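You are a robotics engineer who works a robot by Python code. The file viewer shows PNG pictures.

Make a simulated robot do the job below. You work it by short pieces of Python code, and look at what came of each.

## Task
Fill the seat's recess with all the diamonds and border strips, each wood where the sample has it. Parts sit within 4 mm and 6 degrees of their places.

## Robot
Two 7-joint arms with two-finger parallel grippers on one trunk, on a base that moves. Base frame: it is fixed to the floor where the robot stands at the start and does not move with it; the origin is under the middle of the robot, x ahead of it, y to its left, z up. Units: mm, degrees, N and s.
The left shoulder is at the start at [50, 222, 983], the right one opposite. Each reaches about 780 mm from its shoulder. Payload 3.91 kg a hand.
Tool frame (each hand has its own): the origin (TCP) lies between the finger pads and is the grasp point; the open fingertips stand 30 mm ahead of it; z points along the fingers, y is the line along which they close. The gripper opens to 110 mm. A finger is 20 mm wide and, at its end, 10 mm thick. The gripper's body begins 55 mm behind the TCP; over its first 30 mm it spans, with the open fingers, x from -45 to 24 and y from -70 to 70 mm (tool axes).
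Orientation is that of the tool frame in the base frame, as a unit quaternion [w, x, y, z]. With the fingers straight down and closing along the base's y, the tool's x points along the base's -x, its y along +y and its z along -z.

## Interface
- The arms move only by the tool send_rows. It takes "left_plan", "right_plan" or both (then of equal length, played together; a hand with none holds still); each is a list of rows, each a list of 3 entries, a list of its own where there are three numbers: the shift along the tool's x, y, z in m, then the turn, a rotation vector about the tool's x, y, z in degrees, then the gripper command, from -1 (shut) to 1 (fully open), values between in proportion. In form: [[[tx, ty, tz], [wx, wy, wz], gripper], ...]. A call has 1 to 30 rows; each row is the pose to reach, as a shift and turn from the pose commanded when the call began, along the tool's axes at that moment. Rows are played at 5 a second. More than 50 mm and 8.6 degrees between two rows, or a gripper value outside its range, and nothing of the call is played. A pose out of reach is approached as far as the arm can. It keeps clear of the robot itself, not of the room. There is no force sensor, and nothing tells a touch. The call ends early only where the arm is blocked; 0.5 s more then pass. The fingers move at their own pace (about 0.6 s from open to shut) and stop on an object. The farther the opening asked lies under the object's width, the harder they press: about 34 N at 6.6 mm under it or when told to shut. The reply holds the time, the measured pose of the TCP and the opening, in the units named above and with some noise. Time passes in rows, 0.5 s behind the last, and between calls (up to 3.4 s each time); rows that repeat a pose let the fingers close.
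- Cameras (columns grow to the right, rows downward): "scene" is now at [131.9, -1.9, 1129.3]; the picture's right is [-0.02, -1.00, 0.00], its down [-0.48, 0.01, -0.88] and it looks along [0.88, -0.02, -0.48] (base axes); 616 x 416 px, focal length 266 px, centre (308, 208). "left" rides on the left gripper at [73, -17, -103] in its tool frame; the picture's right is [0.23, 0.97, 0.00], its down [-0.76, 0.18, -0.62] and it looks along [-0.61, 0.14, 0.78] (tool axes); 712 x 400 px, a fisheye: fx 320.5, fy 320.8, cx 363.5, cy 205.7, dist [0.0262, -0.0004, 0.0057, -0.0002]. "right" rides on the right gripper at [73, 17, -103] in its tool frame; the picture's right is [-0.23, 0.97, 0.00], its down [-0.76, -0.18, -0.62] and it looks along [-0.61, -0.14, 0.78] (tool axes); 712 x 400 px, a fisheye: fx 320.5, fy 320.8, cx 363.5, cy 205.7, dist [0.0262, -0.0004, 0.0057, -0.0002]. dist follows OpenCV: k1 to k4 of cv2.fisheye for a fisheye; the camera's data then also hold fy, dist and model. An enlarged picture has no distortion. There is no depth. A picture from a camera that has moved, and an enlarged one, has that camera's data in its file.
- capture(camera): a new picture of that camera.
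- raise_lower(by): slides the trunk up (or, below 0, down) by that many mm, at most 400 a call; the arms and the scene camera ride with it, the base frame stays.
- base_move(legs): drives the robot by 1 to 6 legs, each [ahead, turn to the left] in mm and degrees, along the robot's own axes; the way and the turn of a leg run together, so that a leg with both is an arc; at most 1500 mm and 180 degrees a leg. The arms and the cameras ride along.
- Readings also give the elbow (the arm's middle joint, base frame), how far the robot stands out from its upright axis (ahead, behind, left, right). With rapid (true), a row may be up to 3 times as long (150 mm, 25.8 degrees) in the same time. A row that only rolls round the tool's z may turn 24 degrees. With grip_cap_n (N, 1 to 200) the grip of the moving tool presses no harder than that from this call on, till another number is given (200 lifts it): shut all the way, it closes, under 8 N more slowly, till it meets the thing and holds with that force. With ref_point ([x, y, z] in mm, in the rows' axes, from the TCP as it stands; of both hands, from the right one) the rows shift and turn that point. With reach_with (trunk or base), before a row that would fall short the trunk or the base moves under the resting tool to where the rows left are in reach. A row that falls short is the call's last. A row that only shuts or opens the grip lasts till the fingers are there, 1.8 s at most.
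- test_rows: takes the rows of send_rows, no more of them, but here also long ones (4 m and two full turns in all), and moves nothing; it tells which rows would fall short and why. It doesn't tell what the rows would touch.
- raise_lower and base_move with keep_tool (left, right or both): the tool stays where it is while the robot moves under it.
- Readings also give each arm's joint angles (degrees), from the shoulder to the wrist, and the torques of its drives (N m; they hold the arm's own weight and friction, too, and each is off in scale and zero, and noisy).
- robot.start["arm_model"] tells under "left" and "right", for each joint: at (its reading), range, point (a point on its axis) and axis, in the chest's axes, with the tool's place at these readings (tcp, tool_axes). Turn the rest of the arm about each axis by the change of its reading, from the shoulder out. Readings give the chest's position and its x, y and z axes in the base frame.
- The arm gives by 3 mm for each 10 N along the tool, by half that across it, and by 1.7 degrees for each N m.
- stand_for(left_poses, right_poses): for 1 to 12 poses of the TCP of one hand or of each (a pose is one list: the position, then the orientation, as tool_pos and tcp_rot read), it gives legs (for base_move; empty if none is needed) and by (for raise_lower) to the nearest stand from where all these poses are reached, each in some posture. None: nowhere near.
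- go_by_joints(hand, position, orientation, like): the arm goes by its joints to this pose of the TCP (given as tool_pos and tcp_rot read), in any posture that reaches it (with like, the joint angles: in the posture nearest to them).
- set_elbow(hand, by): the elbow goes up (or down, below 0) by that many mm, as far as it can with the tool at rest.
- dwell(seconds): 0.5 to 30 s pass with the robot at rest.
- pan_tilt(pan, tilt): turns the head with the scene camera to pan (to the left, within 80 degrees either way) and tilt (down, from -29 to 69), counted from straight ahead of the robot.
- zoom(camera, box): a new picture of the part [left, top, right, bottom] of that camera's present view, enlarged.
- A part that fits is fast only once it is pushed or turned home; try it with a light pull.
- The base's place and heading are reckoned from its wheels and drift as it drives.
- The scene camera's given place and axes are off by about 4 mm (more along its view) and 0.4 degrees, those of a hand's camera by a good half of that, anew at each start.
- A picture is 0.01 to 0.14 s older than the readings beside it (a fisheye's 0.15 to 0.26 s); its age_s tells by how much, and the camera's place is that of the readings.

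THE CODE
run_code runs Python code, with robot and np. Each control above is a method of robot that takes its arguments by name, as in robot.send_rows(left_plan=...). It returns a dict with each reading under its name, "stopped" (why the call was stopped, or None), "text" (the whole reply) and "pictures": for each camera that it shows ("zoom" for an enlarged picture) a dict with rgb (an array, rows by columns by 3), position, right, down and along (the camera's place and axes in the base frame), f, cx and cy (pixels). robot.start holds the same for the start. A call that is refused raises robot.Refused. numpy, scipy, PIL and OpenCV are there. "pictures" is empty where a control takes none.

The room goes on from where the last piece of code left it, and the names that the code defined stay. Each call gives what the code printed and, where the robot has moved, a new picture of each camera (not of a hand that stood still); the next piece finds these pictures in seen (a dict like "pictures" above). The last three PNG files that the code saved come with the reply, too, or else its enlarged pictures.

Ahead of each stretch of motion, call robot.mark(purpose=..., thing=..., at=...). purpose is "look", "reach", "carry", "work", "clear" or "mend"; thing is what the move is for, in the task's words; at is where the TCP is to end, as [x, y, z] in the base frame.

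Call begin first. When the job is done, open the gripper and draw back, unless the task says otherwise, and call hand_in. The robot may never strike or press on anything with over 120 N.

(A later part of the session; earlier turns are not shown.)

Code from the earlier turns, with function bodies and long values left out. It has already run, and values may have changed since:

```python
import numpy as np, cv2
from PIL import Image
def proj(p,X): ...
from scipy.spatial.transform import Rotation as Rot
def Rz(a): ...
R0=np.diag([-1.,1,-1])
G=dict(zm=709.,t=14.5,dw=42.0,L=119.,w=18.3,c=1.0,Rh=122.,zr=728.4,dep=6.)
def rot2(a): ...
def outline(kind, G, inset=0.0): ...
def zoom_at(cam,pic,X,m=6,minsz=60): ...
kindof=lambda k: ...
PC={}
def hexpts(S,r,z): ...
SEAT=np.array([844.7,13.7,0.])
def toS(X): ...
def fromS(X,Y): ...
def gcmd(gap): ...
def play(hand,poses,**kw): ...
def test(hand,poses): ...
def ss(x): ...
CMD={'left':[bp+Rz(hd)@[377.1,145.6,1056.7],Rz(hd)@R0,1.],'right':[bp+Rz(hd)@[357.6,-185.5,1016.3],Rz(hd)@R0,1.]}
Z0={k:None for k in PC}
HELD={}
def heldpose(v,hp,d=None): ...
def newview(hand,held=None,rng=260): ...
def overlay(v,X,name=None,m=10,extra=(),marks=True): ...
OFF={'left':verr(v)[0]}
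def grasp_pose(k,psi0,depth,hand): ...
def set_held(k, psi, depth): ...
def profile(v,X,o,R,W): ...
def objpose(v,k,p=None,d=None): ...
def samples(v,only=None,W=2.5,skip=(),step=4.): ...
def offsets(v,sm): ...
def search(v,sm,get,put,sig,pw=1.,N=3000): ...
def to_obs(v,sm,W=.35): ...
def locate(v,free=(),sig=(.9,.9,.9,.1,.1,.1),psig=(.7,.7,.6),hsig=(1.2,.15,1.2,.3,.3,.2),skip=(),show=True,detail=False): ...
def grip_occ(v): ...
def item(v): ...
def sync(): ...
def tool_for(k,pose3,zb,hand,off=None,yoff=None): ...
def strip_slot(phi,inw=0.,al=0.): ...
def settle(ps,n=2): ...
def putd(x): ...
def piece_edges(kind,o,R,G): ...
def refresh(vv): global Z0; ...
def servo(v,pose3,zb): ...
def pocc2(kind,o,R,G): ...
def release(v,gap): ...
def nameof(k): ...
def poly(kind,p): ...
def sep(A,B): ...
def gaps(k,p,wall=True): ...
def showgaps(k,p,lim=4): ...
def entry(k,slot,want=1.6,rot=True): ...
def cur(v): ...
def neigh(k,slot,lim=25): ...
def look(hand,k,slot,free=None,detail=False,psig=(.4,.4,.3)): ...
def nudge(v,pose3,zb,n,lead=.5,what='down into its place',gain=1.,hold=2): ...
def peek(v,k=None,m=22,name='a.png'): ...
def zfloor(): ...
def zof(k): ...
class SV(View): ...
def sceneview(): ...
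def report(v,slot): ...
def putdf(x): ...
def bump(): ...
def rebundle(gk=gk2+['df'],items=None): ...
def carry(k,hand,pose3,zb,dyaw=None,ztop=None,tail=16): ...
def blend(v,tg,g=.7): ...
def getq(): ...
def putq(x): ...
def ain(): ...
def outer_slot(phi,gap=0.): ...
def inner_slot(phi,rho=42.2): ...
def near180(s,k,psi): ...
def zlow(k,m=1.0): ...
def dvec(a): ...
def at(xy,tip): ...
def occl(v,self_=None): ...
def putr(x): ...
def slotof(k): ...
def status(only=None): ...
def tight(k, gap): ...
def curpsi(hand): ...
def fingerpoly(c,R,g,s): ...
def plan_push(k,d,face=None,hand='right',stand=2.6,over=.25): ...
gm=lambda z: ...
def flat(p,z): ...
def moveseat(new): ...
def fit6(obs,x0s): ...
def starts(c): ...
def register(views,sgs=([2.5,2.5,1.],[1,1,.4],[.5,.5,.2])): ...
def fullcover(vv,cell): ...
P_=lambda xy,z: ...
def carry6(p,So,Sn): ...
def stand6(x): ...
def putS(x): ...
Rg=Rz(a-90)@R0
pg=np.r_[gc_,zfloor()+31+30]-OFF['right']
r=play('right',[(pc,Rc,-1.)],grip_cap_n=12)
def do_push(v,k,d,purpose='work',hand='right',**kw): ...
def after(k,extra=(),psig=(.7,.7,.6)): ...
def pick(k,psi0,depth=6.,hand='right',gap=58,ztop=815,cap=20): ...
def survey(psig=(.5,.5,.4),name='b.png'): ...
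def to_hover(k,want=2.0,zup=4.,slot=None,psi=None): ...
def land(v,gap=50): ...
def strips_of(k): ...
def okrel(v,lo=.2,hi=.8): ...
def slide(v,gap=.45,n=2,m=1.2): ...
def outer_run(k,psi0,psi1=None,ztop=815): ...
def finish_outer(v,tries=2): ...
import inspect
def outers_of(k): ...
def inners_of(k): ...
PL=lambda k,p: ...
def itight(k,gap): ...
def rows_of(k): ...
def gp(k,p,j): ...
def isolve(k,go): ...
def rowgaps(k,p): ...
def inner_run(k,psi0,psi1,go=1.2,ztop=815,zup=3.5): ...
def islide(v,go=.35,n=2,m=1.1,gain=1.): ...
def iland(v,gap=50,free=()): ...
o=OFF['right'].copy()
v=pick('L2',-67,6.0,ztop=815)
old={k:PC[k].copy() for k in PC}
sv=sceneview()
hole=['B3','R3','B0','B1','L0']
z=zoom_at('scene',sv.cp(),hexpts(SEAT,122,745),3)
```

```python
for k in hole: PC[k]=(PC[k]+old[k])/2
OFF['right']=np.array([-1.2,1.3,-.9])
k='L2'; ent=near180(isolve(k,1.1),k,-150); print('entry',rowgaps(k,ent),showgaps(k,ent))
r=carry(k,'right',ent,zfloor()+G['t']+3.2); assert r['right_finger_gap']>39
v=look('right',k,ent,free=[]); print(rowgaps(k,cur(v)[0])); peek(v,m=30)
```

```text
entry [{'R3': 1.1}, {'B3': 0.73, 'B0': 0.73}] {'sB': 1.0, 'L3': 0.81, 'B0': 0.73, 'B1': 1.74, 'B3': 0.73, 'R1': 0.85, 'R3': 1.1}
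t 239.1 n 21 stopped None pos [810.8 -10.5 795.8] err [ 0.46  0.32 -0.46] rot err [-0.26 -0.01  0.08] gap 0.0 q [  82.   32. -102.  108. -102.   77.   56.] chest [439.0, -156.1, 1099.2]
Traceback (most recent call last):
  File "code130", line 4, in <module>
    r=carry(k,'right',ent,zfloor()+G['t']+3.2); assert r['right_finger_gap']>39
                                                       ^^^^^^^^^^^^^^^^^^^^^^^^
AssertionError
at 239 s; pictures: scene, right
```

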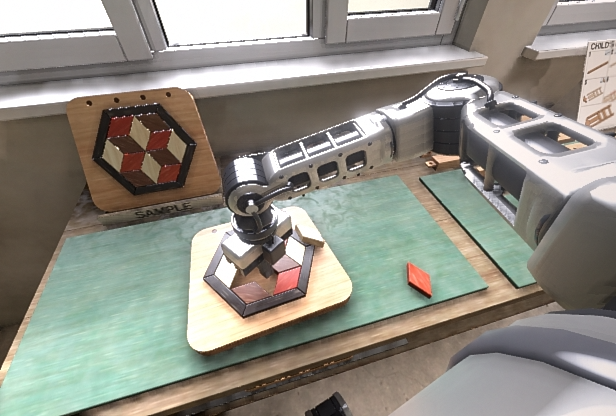

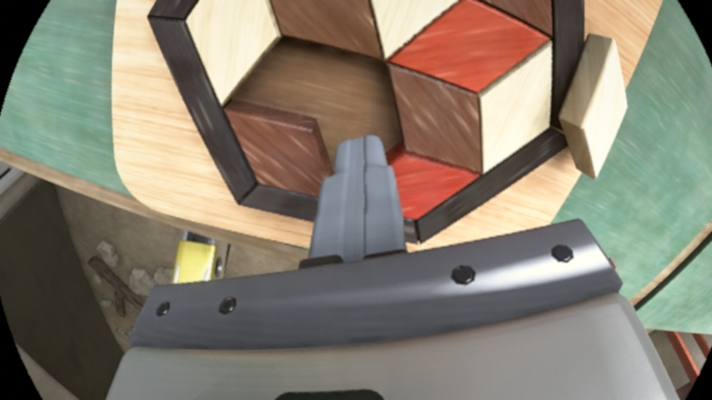

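```python
Z0['L2']=None
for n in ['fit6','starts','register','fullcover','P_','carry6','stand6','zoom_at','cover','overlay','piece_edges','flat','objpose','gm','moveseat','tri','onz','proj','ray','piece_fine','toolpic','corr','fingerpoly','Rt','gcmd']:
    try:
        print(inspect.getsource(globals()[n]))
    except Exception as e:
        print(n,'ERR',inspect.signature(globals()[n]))
sv=sceneview()
c=np.r_[fromS(20,-130),755]
pts=c+np.array([[x,y,0] for x in(-55,55) for y in (-55,55)])
z=zoom_at('scene',sv.cp(),pts,3); Image.fromarray(z['rgb']).resize((1232,832),Image.LANCZOS).save('a.png')
z2=robot.zoom(camera='right',box=[500,10,700,210])['pictures']['zoom']; Image.fromarray(z2['rgb']).save('b.png')
```

```text
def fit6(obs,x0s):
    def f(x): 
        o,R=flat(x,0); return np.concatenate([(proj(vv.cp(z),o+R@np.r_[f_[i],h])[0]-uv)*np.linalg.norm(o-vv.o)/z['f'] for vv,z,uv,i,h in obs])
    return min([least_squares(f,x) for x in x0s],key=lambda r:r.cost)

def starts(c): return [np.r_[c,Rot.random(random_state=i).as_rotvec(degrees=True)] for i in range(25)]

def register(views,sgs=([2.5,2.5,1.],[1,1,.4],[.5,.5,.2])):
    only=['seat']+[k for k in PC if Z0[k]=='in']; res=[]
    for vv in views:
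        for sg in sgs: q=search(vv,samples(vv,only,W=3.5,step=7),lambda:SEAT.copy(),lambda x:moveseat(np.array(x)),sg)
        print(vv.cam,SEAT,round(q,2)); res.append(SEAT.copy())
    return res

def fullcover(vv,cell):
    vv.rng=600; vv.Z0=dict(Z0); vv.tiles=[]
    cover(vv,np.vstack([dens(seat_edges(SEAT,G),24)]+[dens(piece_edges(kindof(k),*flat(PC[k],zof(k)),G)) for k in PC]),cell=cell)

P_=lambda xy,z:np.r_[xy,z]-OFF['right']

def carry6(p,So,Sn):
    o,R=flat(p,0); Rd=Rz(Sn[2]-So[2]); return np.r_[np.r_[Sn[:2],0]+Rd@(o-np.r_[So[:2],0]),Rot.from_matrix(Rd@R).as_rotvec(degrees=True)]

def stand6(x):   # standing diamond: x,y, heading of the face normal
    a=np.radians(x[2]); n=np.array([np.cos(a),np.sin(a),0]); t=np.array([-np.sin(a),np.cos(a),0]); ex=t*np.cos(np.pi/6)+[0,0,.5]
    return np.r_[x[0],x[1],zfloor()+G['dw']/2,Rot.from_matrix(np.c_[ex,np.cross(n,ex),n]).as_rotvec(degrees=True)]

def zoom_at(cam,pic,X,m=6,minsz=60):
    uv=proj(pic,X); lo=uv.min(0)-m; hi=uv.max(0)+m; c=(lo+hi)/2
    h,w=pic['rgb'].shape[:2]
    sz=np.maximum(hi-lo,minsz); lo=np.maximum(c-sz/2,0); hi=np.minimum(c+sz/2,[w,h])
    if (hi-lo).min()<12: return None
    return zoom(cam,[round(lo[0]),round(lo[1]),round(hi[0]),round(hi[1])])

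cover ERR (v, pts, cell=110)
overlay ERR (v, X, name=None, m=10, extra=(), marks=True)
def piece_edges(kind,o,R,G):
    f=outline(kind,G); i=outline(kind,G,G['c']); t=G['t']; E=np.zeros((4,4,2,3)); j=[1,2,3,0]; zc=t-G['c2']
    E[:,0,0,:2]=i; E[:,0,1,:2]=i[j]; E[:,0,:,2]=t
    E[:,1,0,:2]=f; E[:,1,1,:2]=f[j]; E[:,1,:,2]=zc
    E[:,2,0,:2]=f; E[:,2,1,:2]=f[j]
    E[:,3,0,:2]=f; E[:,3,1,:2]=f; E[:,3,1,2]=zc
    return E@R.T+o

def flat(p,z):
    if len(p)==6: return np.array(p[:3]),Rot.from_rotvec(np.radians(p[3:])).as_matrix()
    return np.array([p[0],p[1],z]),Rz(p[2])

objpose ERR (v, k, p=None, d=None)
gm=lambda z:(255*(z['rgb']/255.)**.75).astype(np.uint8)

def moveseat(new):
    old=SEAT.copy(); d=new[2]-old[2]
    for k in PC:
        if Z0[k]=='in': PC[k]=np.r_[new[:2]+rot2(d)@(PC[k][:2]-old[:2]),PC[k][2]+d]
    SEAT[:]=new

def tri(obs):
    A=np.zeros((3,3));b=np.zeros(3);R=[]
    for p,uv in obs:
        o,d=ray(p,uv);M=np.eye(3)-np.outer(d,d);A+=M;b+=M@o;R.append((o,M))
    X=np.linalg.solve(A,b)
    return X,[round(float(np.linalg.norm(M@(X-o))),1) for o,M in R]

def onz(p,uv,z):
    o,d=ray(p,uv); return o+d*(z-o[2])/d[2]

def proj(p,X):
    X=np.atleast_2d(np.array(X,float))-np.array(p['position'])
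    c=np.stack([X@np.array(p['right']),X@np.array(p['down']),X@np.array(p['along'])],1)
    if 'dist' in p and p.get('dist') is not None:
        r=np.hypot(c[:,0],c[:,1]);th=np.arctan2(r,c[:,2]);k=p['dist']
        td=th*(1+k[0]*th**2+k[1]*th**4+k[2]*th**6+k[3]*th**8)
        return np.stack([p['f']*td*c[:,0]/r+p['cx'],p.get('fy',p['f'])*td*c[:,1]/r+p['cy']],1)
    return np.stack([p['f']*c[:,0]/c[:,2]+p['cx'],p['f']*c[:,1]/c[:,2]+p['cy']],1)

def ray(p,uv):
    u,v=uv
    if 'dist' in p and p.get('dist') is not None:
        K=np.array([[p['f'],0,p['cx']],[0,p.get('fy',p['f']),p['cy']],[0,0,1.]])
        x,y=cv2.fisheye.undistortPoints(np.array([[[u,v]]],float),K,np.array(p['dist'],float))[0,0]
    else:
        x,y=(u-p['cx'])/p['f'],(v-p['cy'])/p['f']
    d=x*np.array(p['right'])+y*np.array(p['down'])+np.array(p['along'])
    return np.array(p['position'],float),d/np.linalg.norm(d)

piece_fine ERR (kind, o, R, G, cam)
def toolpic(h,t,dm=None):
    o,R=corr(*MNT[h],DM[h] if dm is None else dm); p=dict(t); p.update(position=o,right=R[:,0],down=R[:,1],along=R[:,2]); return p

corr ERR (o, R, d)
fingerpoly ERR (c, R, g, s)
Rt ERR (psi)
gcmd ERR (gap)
at 239 s; pictures: a.png, b.png
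```

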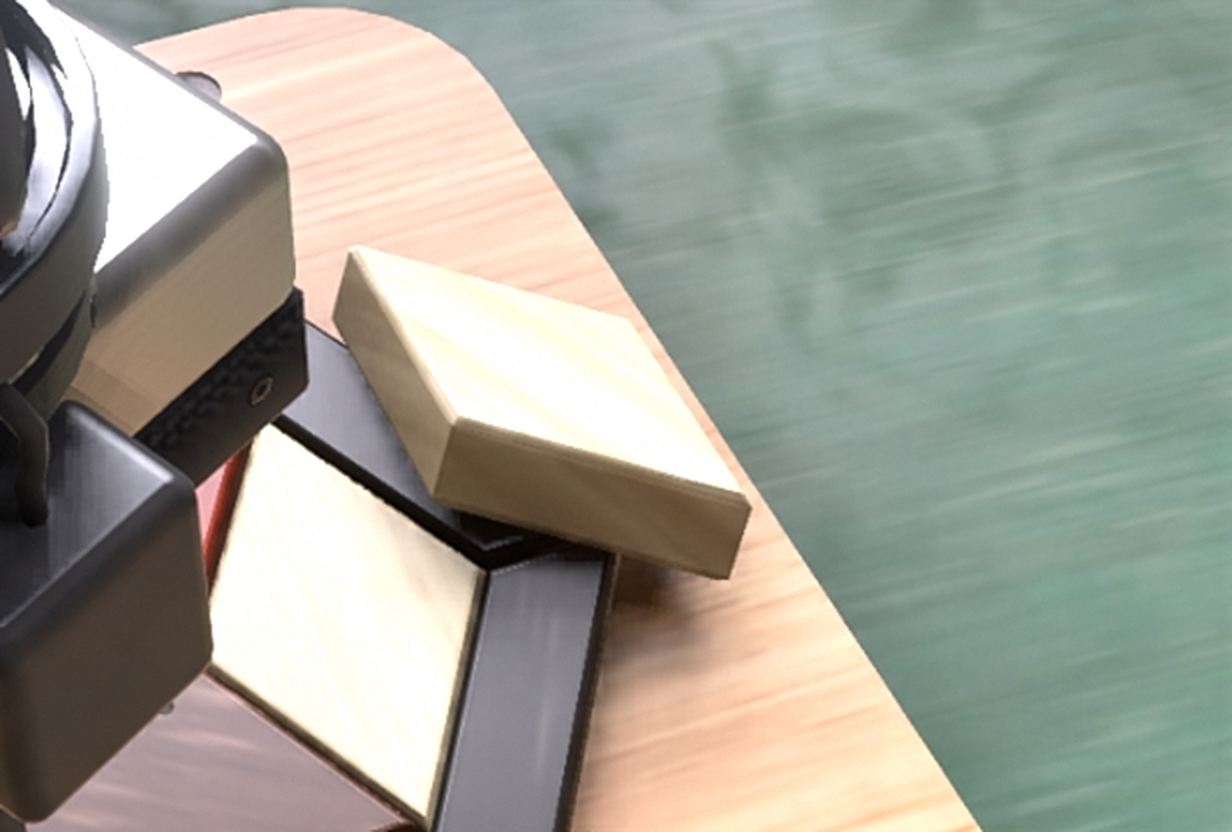

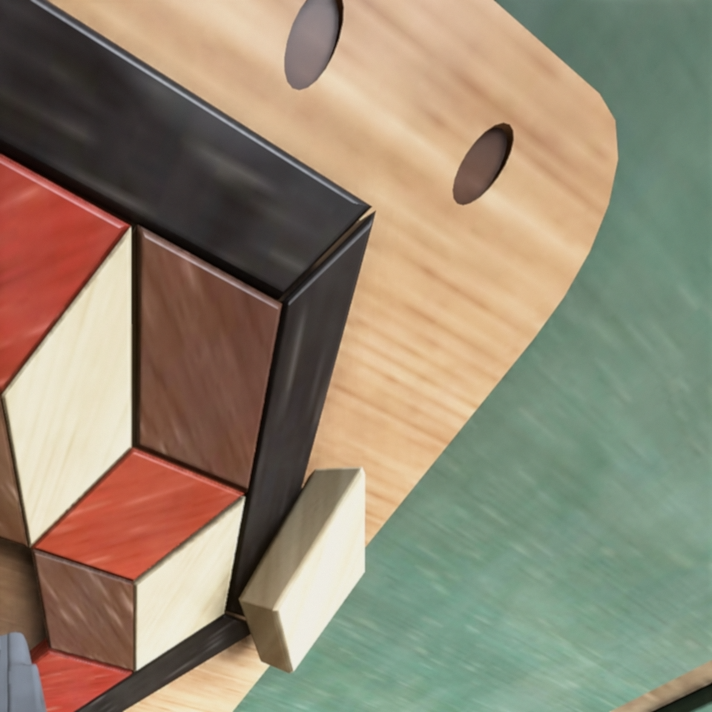

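```python
mat=[j for j in PC if Z0[j]!='in']
PC['L2']=np.r_[fromS(20,-130),60.]
locate(sv,skip=mat); vr=newview('right'); locate(vr,skip=mat)
f_=outline('d',G) if kindof('L2')=='d' else outline(kindof('L2'),G); t=G['t']
obs=[(sv,z,np.array(uv)/2-.25,i,h) for uv,i,h in [((354,250),0,t-.7),((333,318),0,.7),((457,421),1,t-.7),((433,497),1,.7),((750,503),2,t-.7),((730,579),2,.7),((631,320),3,t-.7)]]
obs+=[(vr,z2,np.array(uv,float),i,h) for uv,i,h in [((362,468),0,t-.7),((365,573),3,t-.7),((291,672),2,t-.7),((275,611),1,t-.7),((314,471),0,.7),((240,598),1,.7),((263,660),2,.7)]]
r=fit6(obs,starts(np.r_[fromS(20,-130),750])); print(r.x,np.round(r.fun,1))
PC['L2']=r.x.copy(); o,R=flat(r.x,0); print('normal',R[:,2],'tilt',np.degrees(np.arccos(R[2,2])),'axis',R[:,0])
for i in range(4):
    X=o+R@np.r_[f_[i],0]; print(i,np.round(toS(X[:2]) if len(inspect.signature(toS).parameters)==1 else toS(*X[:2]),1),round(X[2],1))
```

```text
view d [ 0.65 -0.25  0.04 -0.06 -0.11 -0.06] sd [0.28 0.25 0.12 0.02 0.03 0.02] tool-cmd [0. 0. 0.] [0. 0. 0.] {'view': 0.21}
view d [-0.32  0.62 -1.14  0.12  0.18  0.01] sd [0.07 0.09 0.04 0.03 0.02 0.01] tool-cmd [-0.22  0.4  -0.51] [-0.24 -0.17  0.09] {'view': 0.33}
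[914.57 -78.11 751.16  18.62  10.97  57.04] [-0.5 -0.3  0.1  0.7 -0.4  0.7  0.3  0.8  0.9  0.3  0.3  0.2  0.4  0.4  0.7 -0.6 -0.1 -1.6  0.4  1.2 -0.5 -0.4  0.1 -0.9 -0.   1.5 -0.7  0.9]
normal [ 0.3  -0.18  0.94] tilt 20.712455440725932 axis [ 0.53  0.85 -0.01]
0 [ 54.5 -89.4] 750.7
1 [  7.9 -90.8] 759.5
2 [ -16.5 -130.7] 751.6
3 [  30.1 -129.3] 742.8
at 239 s; pictures: 2137_zoom.png, 2138_zoom.png, 2139_zoom.png
```

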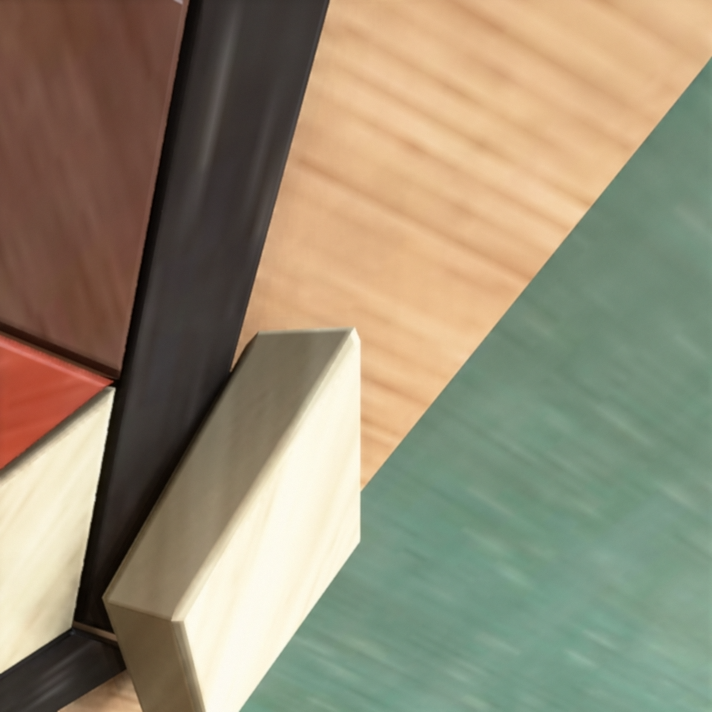

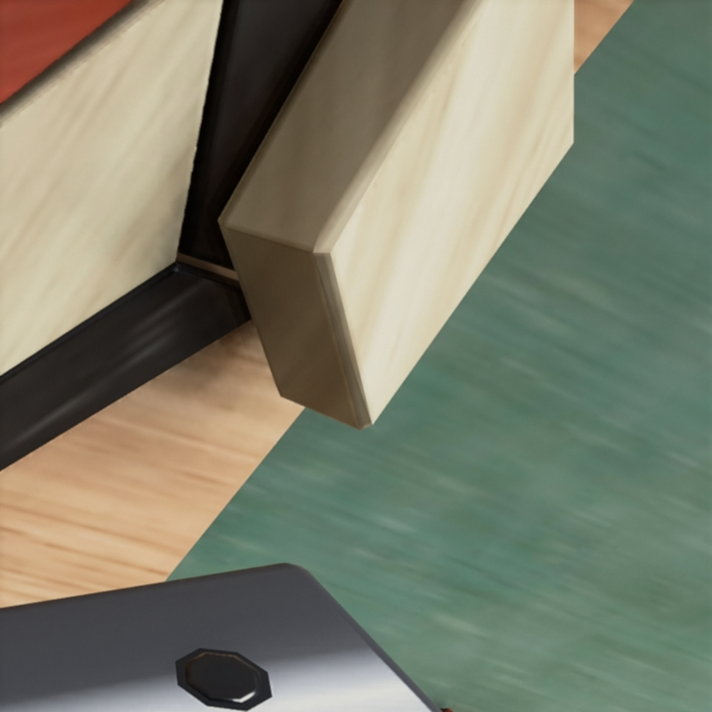

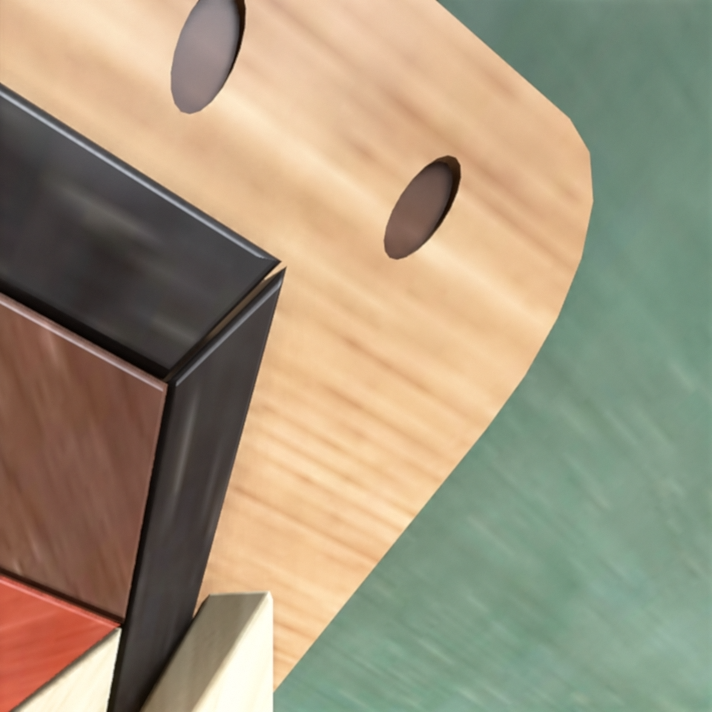

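```python
from scipy.spatial.transform import Slerp
p6=PC['L2'].copy()
try:
    sv=sceneview(); locate(sv,free=['L2'],psig=(1,1,1,1,1,1),skip=['R2']); print(PC['L2']-p6)
except Exception as e:
    import traceback; traceback.print_exc()
overlay(sv,piece_edges(kindof('L2'),*flat(PC['L2'],0),G).reshape(-1,3),'a.png',20)
def tilt_grasp(k,depth,ang=150):
    o,Rp=flat(PC[k],0); Rg=Rp@Rz(-ang)@R0; return o-Rg@[0,0,30-depth+G['t']],Rg
pg,Rg=tilt_grasp('L2',7.3); print(pg,Rg,R0)
for gap in (54,58):
    c=np.array([pg+Rg@[x,s*(gap/2+y),30] for x in(-10,10) for s in(-1,1) for y in(0,10)]); print(gap,np.round(c[:,2],1))
```

```text
Traceback (most recent call last):
  File "code133", line 4, in <module>
    sv=sceneview(); locate(sv,free=['L2'],psig=(1,1,1,1,1,1),skip=['R2']); print(PC['L2']-p6)
                    ~~~~~~^^^^^^^^^^^^^^^^^^^^^^^^^^^^^^^^^^^^^^^^^^^^^^^
  File "<string>", line 21, in locate
  File "<string>", line 18, in f
ValueError: operands could not be broadcast together with shapes (3,) (6,) 
[914.93 -77.77  38.88] [[ 0.48  0.88  0.  ]
 [ 0.88 -0.48  0.  ]
 [ 0.    0.   -1.  ]] [[-1.  0.  0.]
 [ 0.  1.  0.]
 [ 0.  0. -1.]]
54 [8.9 8.9 8.9 8.9 8.9 8.9 8.9 8.9]
58 [8.9 8.9 8.9 8.9 8.9 8.9 8.9 8.9]
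at 239 s; pictures: a.png
```

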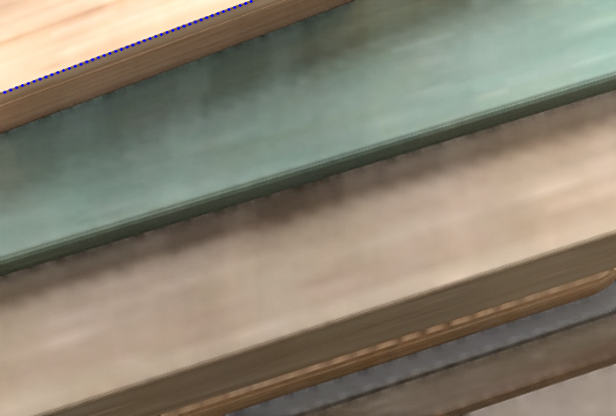

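```python
PC['L2']=p6.copy()
sv=sceneview(); locate(sv,skip=['R2','L2'],show=False)
overlay(sv,piece_edges(kindof('L2'),*flat(PC['L2'],0),G).reshape(-1,3),'a.png',14)
overlay(vr,piece_edges(kindof('L2'),*flat(PC['L2'],0),G).reshape(-1,3),'b.png',14)
pg,Rg=tilt_grasp('L2',7.3); print(pg,Rg)
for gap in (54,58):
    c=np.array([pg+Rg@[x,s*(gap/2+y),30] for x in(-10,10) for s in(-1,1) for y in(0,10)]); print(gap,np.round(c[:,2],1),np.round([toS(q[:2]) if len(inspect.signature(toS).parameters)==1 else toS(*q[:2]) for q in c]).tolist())
```

```text
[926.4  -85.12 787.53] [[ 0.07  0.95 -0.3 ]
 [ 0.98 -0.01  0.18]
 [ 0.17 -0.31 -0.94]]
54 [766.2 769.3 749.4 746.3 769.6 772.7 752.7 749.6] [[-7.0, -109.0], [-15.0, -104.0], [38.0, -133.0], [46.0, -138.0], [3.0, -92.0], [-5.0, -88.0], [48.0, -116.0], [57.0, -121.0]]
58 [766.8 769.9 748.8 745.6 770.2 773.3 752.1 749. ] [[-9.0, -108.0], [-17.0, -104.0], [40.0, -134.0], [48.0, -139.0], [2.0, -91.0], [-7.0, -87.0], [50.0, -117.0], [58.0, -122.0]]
at 239 s; pictures: a.png, b.png
```

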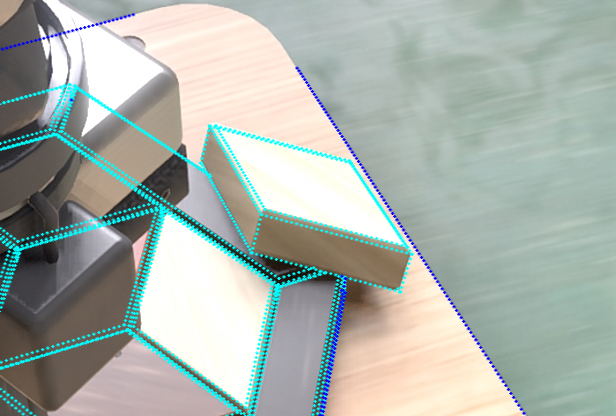

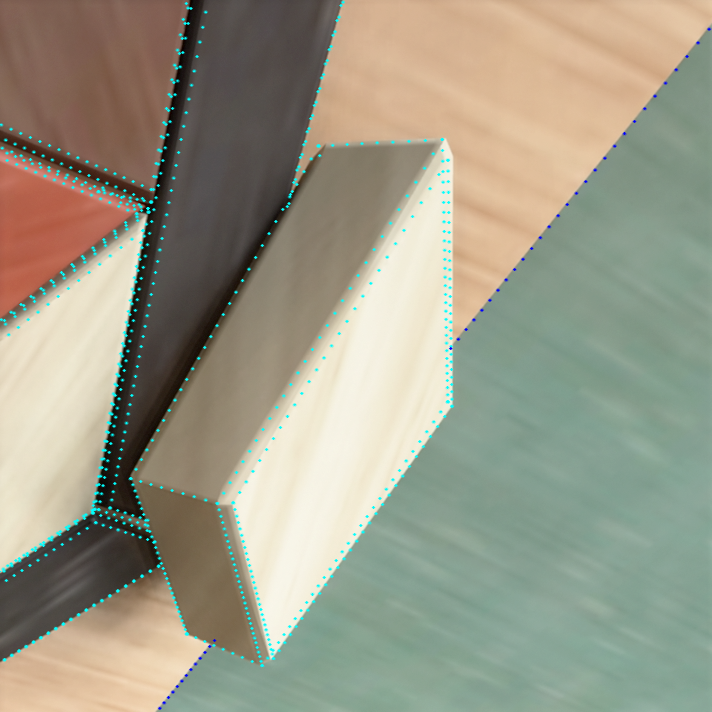

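```python
def via(pts,Ra,Rb,ga,gb,n,rf=(.1,.8),gf=(.15,.6)):
    # smooth way along a Bezier curve, turning and opening on the way
    from scipy.special import comb
    pts=np.array(pts,float); m=len(pts)-1; u=np.linspace(0,1,300)
    C=sum(comb(m,i)*((1-u)**(m-i)*u**i)[:,None]*pts[i] for i in range(m+1)); s=np.r_[0,np.cumsum(np.linalg.norm(np.diff(C,axis=0),axis=1))]; s/=s[-1]
    sl=Slerp([0,1],Rot.from_matrix([Ra,Rb])); out=[]
    for j in range(1,n+1):
        f=j/n; q=ss(f); a=float(ss(np.clip((f-rf[0])/(rf[1]-rf[0]),0,1))); b=float(np.clip((f-gf[0])/(gf[1]-gf[0]),0,1))
        out.append((np.array([np.interp(q,s,C[:,i]) for i in range(3)]),sl(a).as_matrix(),ga+(gb-ga)*b))
    return out
p0,Rc,g0=CMD['right']; off=np.array([-.7,1.,-1.]); ax=-Rg[:,2]; pre=pg+ax*15-off
ps=via([p0,p0+[0,0,45],(p0+pre)/2+[0,0,45],pre+ax*45,pre],Rc,Rg,g0,gcmd(54),12,rf=(.05,.85),gf=(.2,.55)); ps=settle(ps,1)
for p,R,g in ps:
    gap=(g+1)*55; c=np.array([p+R@[x,s*(gap/2+y),30] for x in(-10,10) for s in(-1,1) for y in(0,10)]); o,Rp=flat(PC['L2'],0); cl=(c-o)@Rp
    print(np.round(p),round(g,2),'tip z %.1f'%c[:,2].min(),'above part %.1f'%(cl[:,2].min()-G['t']),'dist %.0f'%np.hypot(*cl[:,:2].T).min())
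print(test('right',ps))
```

```text
[811. -11. 800.] -1.0 tip z 769.9 above part -46.1 dist 114
[813. -12. 810.] -1.0 tip z 779.4 above part -36.0 dist 115
[821. -18. 821.] -0.86 tip z 790.4 above part -22.8 dist 106
[835. -27. 830.] -0.63 tip z 798.0 above part -10.0 dist 88
[853. -38. 836.] -0.39 tip z 801.4 above part 1.8 dist 65
[872. -50. 838.] -0.16 tip z 801.3 above part 12.3 dist 40
[891. -63. 838.] -0.02 tip z 798.6 above part 21.4 dist 17
[909. -74. 834.] -0.02 tip z 794.2 above part 27.5 dist 6
[924. -84. 827.] -0.02 tip z 786.5 above part 28.6 dist 13
[933. -89. 816.] -0.02 tip z 774.8 above part 21.9 dist 26
[933. -89. 806.] -0.02 tip z 764.8 above part 12.7 dist 28
[932. -89. 803.] -0.02 tip z 761.3 above part 9.0 dist 28
[932. -89. 803.] -0.02 tip z 761.3 above part 9.0 dist 28
every row is in reach
at 239 s; pictures: scene
```

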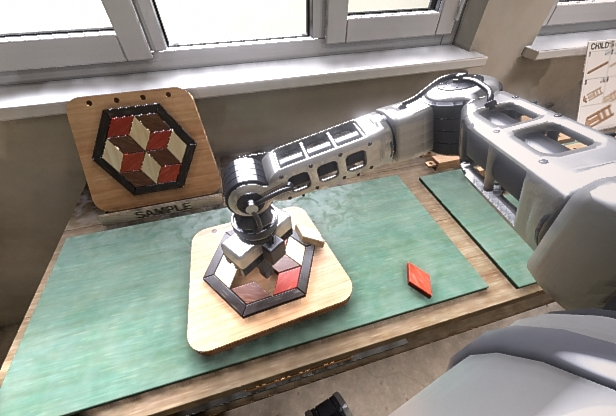

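```python
robot.mark(purpose='mend',thing='the light diamond that dropped onto the seat',at=pg.tolist())
r=play('right',ps)
vr=newview('right'); locate(vr,skip=['R2','L2'])
overlay(vr,piece_edges(kindof('L2'),*flat(PC['L2'],0),G).reshape(-1,3),'a.png',20)
o,Rtl=vr.tool(); op,Rp=flat(PC['L2'],0); print(Rtl.T@(op-o),Rot.from_matrix(Rg.T@Rtl).as_rotvec(degrees=True))
```

```text
t 241.8 n 13 stopped None pos [932.5 -86.9 800.6] err [ 0.83  1.93 -1.96] rot err [-0.13  0.24 -0.2 ] gap 54.1 q [ 76.  53. -93.  90. -78.  72. -20.] chest [439.0, -156.1, 1099.2]
view d [-0.71  2.28 -2.1   0.17 -0.07  0.06] sd [0.09 0.11 0.12 0.03 0.03 0.02] tool-cmd [1.49 0.13 1.38] [ 0.    0.2  -0.29] {'view': 0.35}
[ 0.21 -1.2  56.93] [0.15 0.09 0.31]
at 242 s; pictures: scene, right, a.png
```

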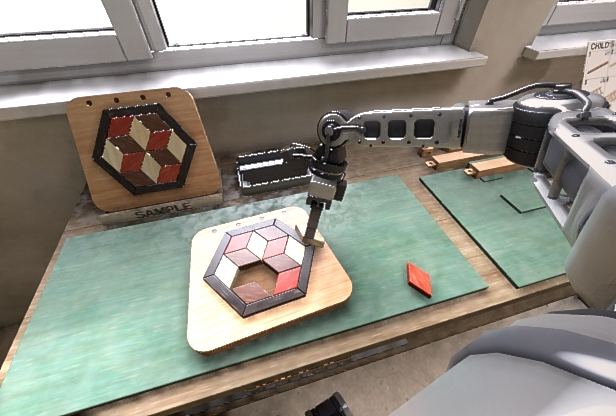

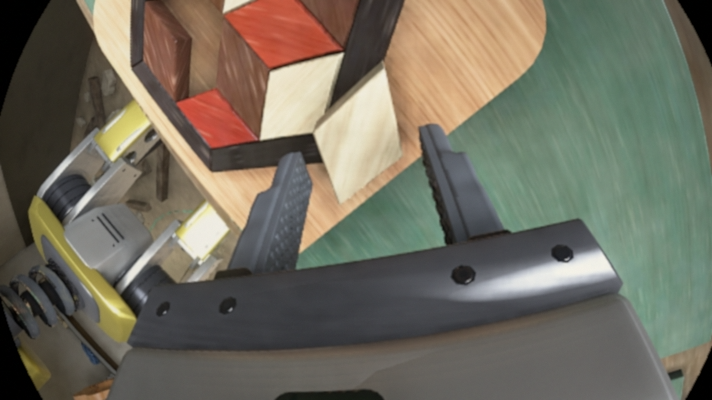

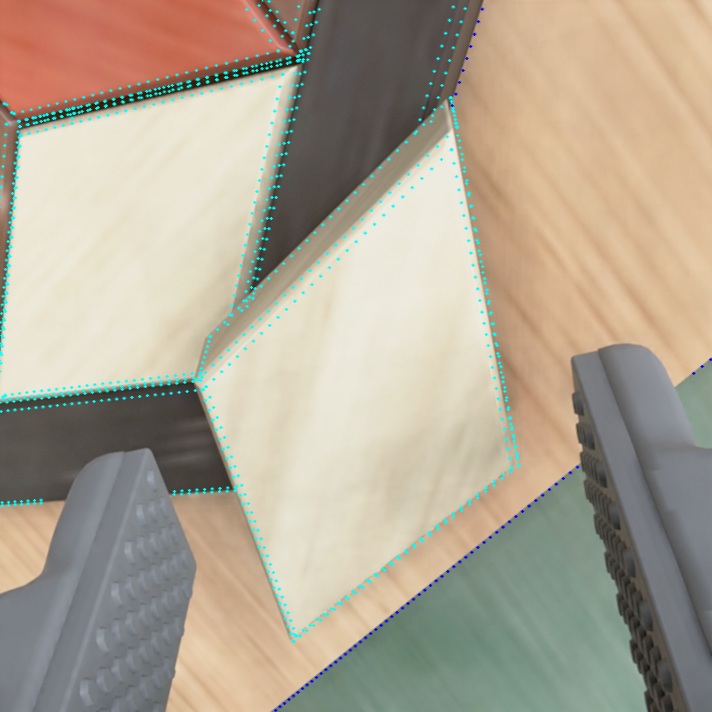

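```python
for sg in [(.9,.9,.9,.1,.1,.1),(.5,.5,.5,.06,.06,.06)]:
    vr=newview('right'); locate(vr,skip=['R2'],sig=sg)
    o,Rtl=vr.tool(); print(o,Rtl.T@(op-o))
overlay(vr,np.vstack([piece_edges(kindof('L2'),*flat(PC['L2'],0),G).reshape(-1,3),hexpts(SEAT,60,750)]),'a.png',10)
sv=sceneview(); locate(sv,skip=['R2'])
z=zoom_at('scene',sv.cp(),np.array([o+Rtl@[x,y,zz] for x in(-15,15) for y in (-40,40) for zz in (10,60)]),3,minsz=50)
im=cv2.resize(z['rgb'],None,fx=2,fy=2,interpolation=cv2.INTER_CUBIC); cp=sv.cp(z)
for oo,col in((o,(255,0,255)),(np.array(r['right_tool_pos']) if 'right_tool_pos' in r else o,(0,255,0))):
    for q in proj(cp,[oo+Rtl@[x,s*(27+y),30] for x in(-10,10) for s in(-1,1) for y in(0,10)]): cv2.circle(im,tuple(np.round(q*2+.5).astype(int)),3,col,-1)
Image.fromarray(im).save('b.png'); print([k for k in r if 'right' in k])
```

```text
view d [-0.15  2.22 -2.42  0.13 -0.13  0.03] sd [0.09 0.1  0.1  0.03 0.03 0.02] tool-cmd [2.01 0.15 1.5 ] [-0.02  0.28 -0.29] {'view': 0.35}
[933.68 -88.68 804.06] [ 0.16 -1.59 57.2 ]
view d [-0.09  2.06 -2.35  0.09 -0.15  0.03] sd [0.08 0.09 0.09 0.02 0.02 0.02] tool-cmd [1.99 0.18 1.4 ] [-0.05  0.31 -0.28] {'view': 0.35}
[933.66 -88.65 803.95] [ 0.18 -1.58 57.09]
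view d [ 0.12 -0.29 -0.05 -0.04 -0.07 -0.1 ] sd [0.27 0.22 0.11 0.02 0.03 0.02] tool-cmd [0. 0. 0.] [0. 0. 0.] {'view': 0.28}
['right_tool_pos', 'right_tcp_rot', 'right_finger_gap', 'right_joint angles', 'right_joint torques', 'right_elbow', "right joints allow a turn about the tool's z of"]
at 242 s; pictures: a.png, b.png
```

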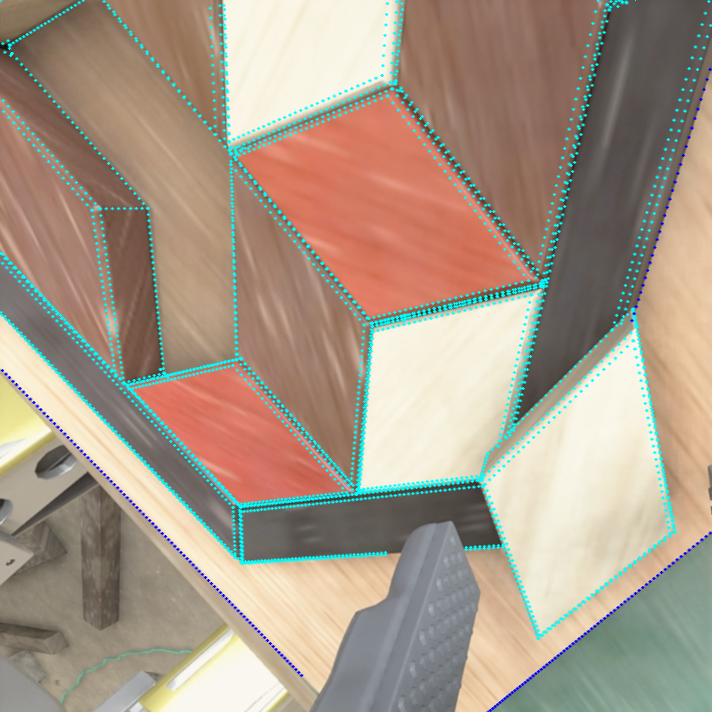

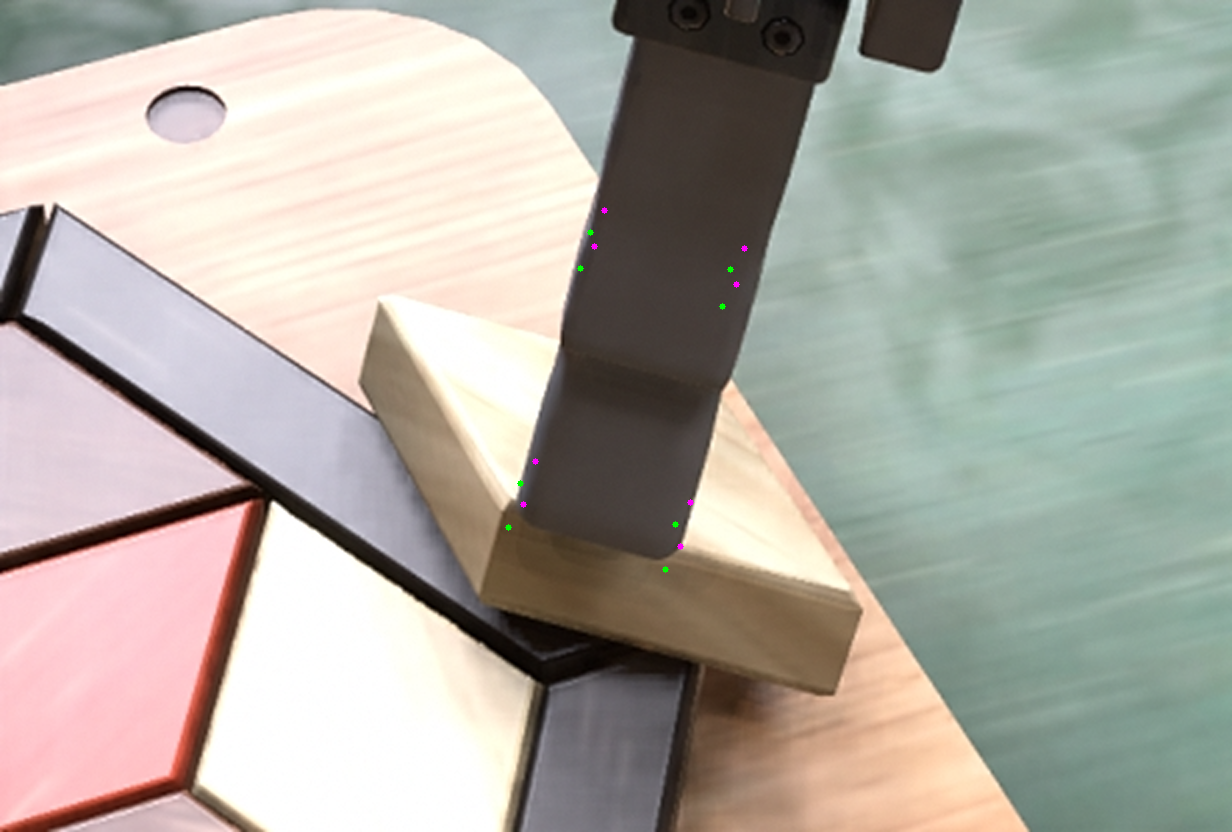

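```python
p0,Rc,g0=CMD['right']; p1=p0+Rg@[0,-1.0,15.3]
ps=[(p0+(p1-p0)*f,Rc,g0) for f in (.35,.75,1,1)]+[(p1,Rc,-1.)]
robot.mark(purpose='mend',thing='the light diamond that dropped onto the seat',at=p1.tolist())
r=play('right',ps,grip_cap_n=26)
HELD['L2']=np.array([0,0,30-7.3+G['t'],0,0,150.]); Z0['L2']='held'
v=newview('right','L2'); locate(v,hsig=(1.2,.15,1.2,.6,.4,.3),skip=['R2']); peek(v,m=25)
o,Rp_=heldpose(v,HELD['L2']); print(o,p6[:3],Rp_[:,2])
```

```text
t 243.5 n 5 stopped None pos [924.3 -84.8 787.6] err [-1.76  1.26 -0.96] rot err [-0.13  0.08 -0.22] gap 40.5 q [ 74.  52. -93.  90. -79.  70. -19.] chest [439.0, -156.1, 1099.2]
view d [-0.45  0.86  0.73  0.2  -0.07  0.01] sd [0.08 0.09 0.1  0.03 0.03 0.02] tool-cmd [-1.22  0.34 -1.5 ] [-0.03  0.12 -0.36] {'view': 0.37, 'L2': 0.38}
 held [  0.56   0.11  39.27  -0.16  -0.18 150.06] sd [0.13 0.09 0.25 0.34 0.25 0.1 ]
[913.   -78.04 750.41] [914.57 -78.11 751.16] [ 0.3  -0.18  0.94]
at 244 s; pictures: scene, right, a.png
```

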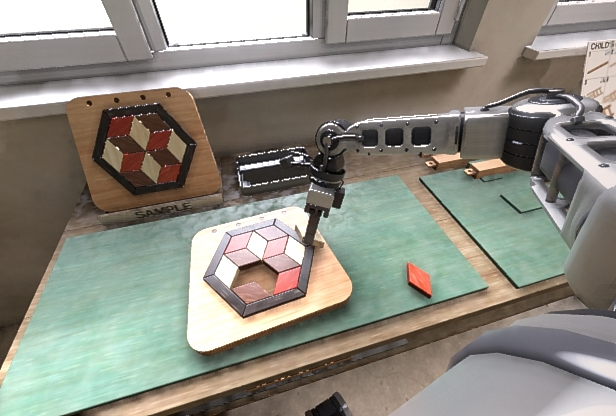

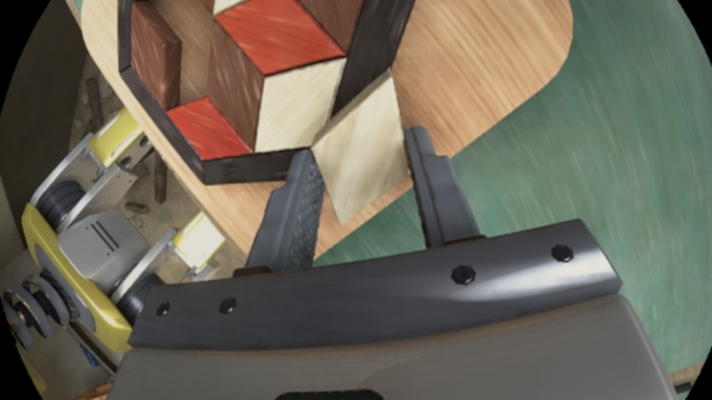

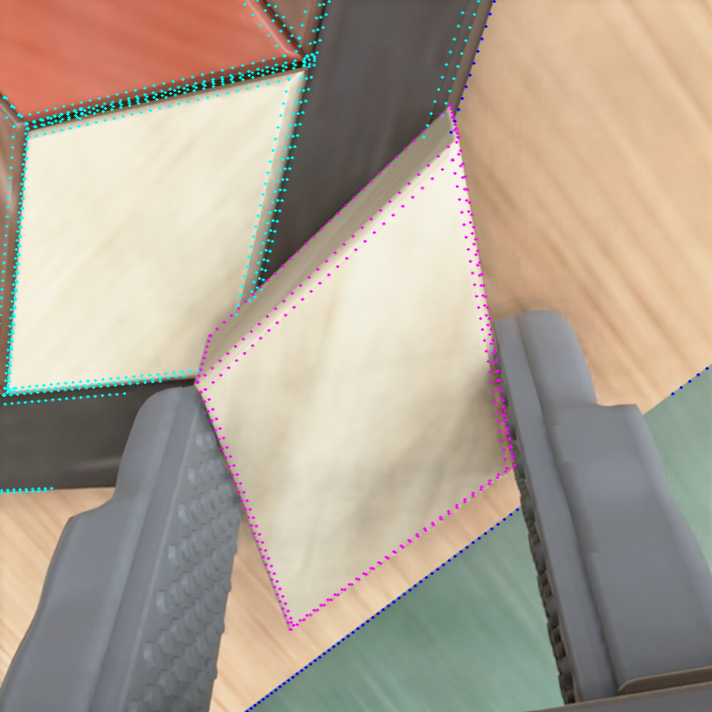

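```python
k='L2'; HELD[k][3:5]*=.5
ent=near180(isolve(k,1.1),k,-150); print('entry',rowgaps(k,ent))
OFF['right']=np.array([-1.0,1.1,-.9])
pe,Re=tool_for(k,ent,zfloor()+G['t']+3.0,'right'); p0,Rc,g=CMD['right']; top=pe+[0,0,12]
ps=via([p0,p0+ax*10+[0,0,50],(p0+top)/2+[0,0,35],top+[0,0,22],top],Rc,Re,g,g,13,rf=(.2,.95))
ps+=[(pe+[0,0,12*f],Re,g) for f in (.7,.3,.06,0,0,0)]
f4=outline(kindof(k),G)
for p,R,_ in ps:
    Rp=R@R0@Rz(HELD[k][5]); ob=p+R@HELD[k][:3]; c=np.array([ob+Rp@np.r_[q,0] for q in f4]); print(np.round(p),'lowest %.1f'%c[:,2].min())
t=test('right',ps); assert t=='every row is in reach',t
robot.mark(purpose='carry',thing=nameof(k)+' to its place in the recess',at=pe.tolist()); r=play('right',ps); assert r['right_finger_gap']>39
v=look('right',k,ent,free=[]); print(rowgaps(k,cur(v)[0])); peek(v,m=30)
```

```text
entry [{'R3': 1.1}, {'B3': 0.73, 'B0': 0.73}]
[926. -86. 791.] lowest 746.4
[926. -86. 799.] lowest 754.4
[923. -84. 811.] lowest 766.0
[914. -78. 822.] lowest 777.2
[900. -69. 829.] lowest 784.1
[884. -58. 831.] lowest 787.2
[867. -47. 831.] lowest 787.8
[851. -37. 829.] lowest 786.9
[836. -27. 826.] lowest 784.6
[824. -19. 822.] lowest 781.2
[815. -13. 816.] lowest 776.3
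[811. -10. 810.] lowest 770.5
[810. -10. 807.] lowest 767.7
[810. -10. 803.] lowest 764.1
[810. -10. 799.] lowest 759.3
[810. -10. 796.] lowest 756.4
[810. -10. 795.] lowest 755.7
[810. -10. 795.] lowest 755.7
[810. -10. 795.] lowest 755.7
t 247.4 n 19 stopped None pos [809.8 -10.5 793.8] err [-0.61 -0.27 -1.15] rot err [0.26 0.01 0.26] gap 40.5 q [  82.   32. -103.  108. -102.   76.   56.] chest [439.0, -156.1, 1098.9]
view d [-1.25  0.41 -0.03  0.03  0.22 -0.16] sd [0.07 0.1  0.04 0.03 0.02 0.01] tool-cmd [-0.52  0.46 -1.54] [ 0.22 -0.07  0.36] {'view': 0.36, 'L2': 0.44}
 held [  0.59   0.09  39.16   0.01  -0.07 150.01] sd [0.1  0.05 0.22 0.14 0.14 0.09]
part vs slot (part axes) [ 0.26 -0.63] angle 0.31 bottom above floor 18.65 tilt [-0.03 -0.17]
gaps {'sB': 1.27, 'L3': 1.02, 'B0': -0.01, 'B1': 1.96, 'B3': 1.4, 'R1': 0.58, 'R3': 0.54}
[{'R3': 0.54}, {'B3': 1.4, 'B0': -0.01}]
at 247 s; pictures: scene, right, a.png
```

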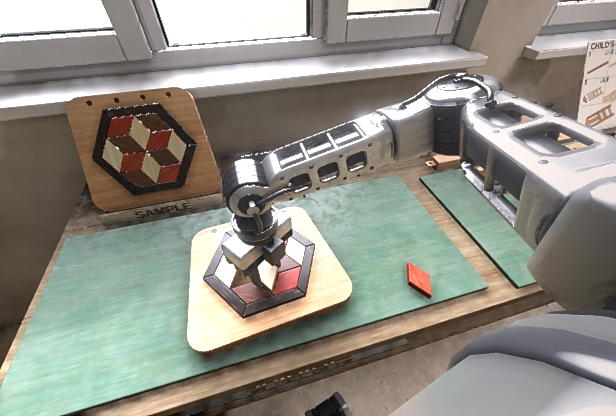

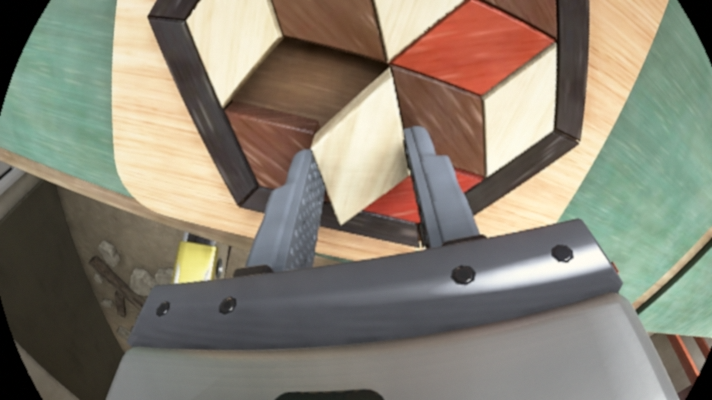

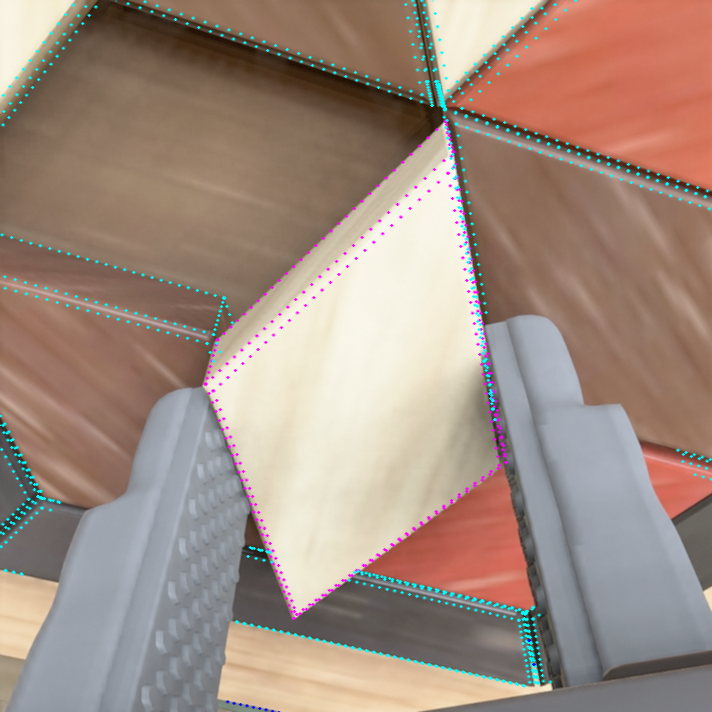

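```python
nudge(v,blend(v,ent,.75),zlow('L2',1.3),4,lead=.4)
v=look('right','L2',ent,free=[]); print(rowgaps('L2',cur(v)[0])); peek(v,m=30)
```

```text
t 248.7 n 6 stopped None pos [809.5 -10.3 785.2] err [-0.57 -0.55  0.58] rot err [ 0.15  0.21 -0.02] gap 40.5 q [  81.   31. -103.  107. -103.   75.   56.] chest [439.0, -156.1, 1098.9]
view d [-0.62  0.38 -0.28  0.07  0.1  -0.2 ] sd [0.07 0.09 0.04 0.03 0.02 0.01] tool-cmd [-1.42  0.84 -0.2 ] [ 0.22 -0.05  0.07] {'view': 0.37, 'L2': 0.41}
 held [  0.71   0.02  38.78  -0.    -0.08 149.9 ] sd [0.1  0.05 0.25 0.14 0.14 0.09]
part vs slot (part axes) [-0.39  0.82] angle -0.33 bottom above floor 10.04 tilt [-0.01 -0.15]
gaps {'sB': 0.61, 'L3': 1.18, 'B0': 1.54, 'B1': 1.43, 'B3': -0.38, 'R1': 1.48, 'R3': 1.55}
[{'R3': 1.55}, {'B3': -0.38, 'B0': 1.54}]
at 249 s; pictures: scene, right, a.png
```

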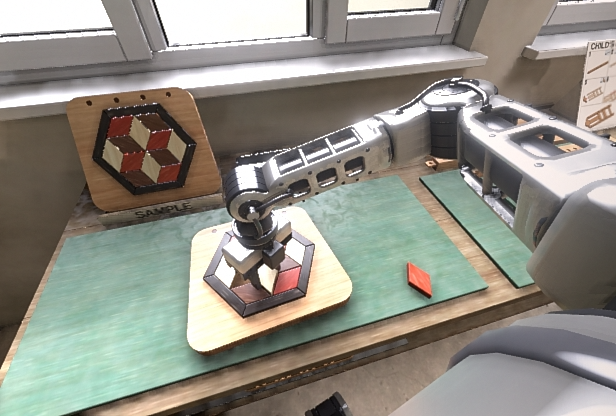

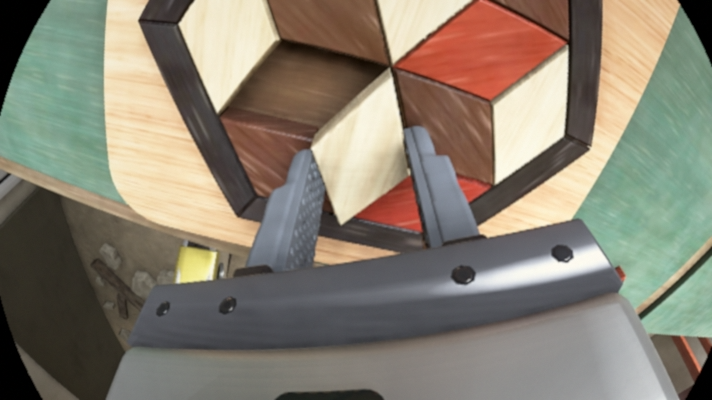

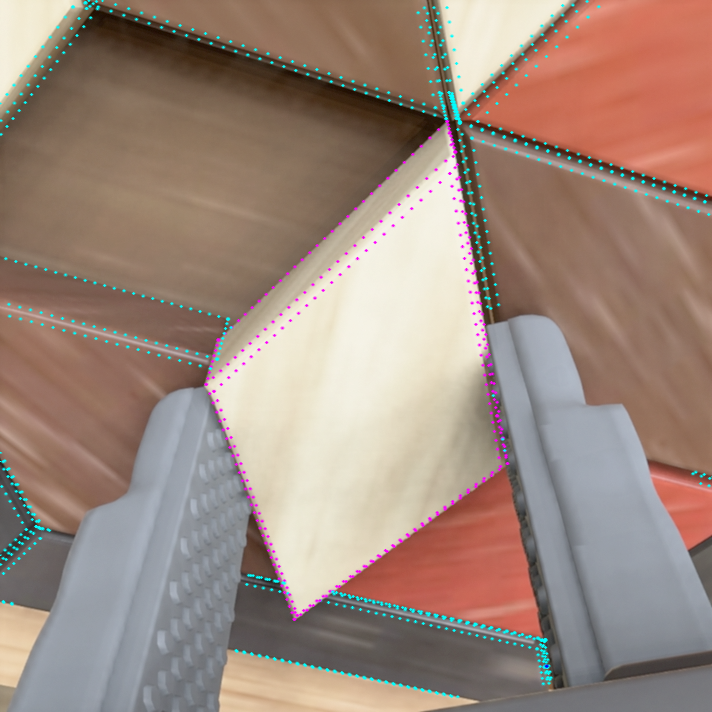

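```python
v=islide(v,.35,2,m=1.4,gain=.85)
```

```text
move [-0.31 -1.07]
t 249.6 n 4 stopped None pos [808.5 -10.3 782.4] err [-1.83  0.4  -0.98] rot err [ 0.15  0.21 -0.18] gap 40.5 q [  80.   32. -103.  107. -104.   75.   56.] chest [439.0, -156.1, 1098.9]
view d [-1.02 -1.02 -0.44  0.06  0.2  -0.1 ] sd [0.07 0.09 0.03 0.03 0.02 0.01] tool-cmd [-1.59  1.01 -0.67] [ 0.19 -0.04 -0.05] {'view': 0.37, 'L2': 0.4}
 held [  0.81   0.03  38.4   -0.    -0.06 149.86] sd [0.1  0.05 0.19 0.14 0.14 0.08]
part vs slot (part axes) [0.09 0.36] angle -0.16 bottom above floor 8.72 tilt [-0.01 -0.14]
gaps {'sB': 0.4, 'L3': 1.22, 'B0': 1.03, 'B1': 2.15, 'B3': 0.13, 'R1': 1.45, 'R3': 0.84}
[{'R3': 0.84}, {'B3': 0.13, 'B0': 1.03}]
at 250 s; pictures: scene, a.png
```

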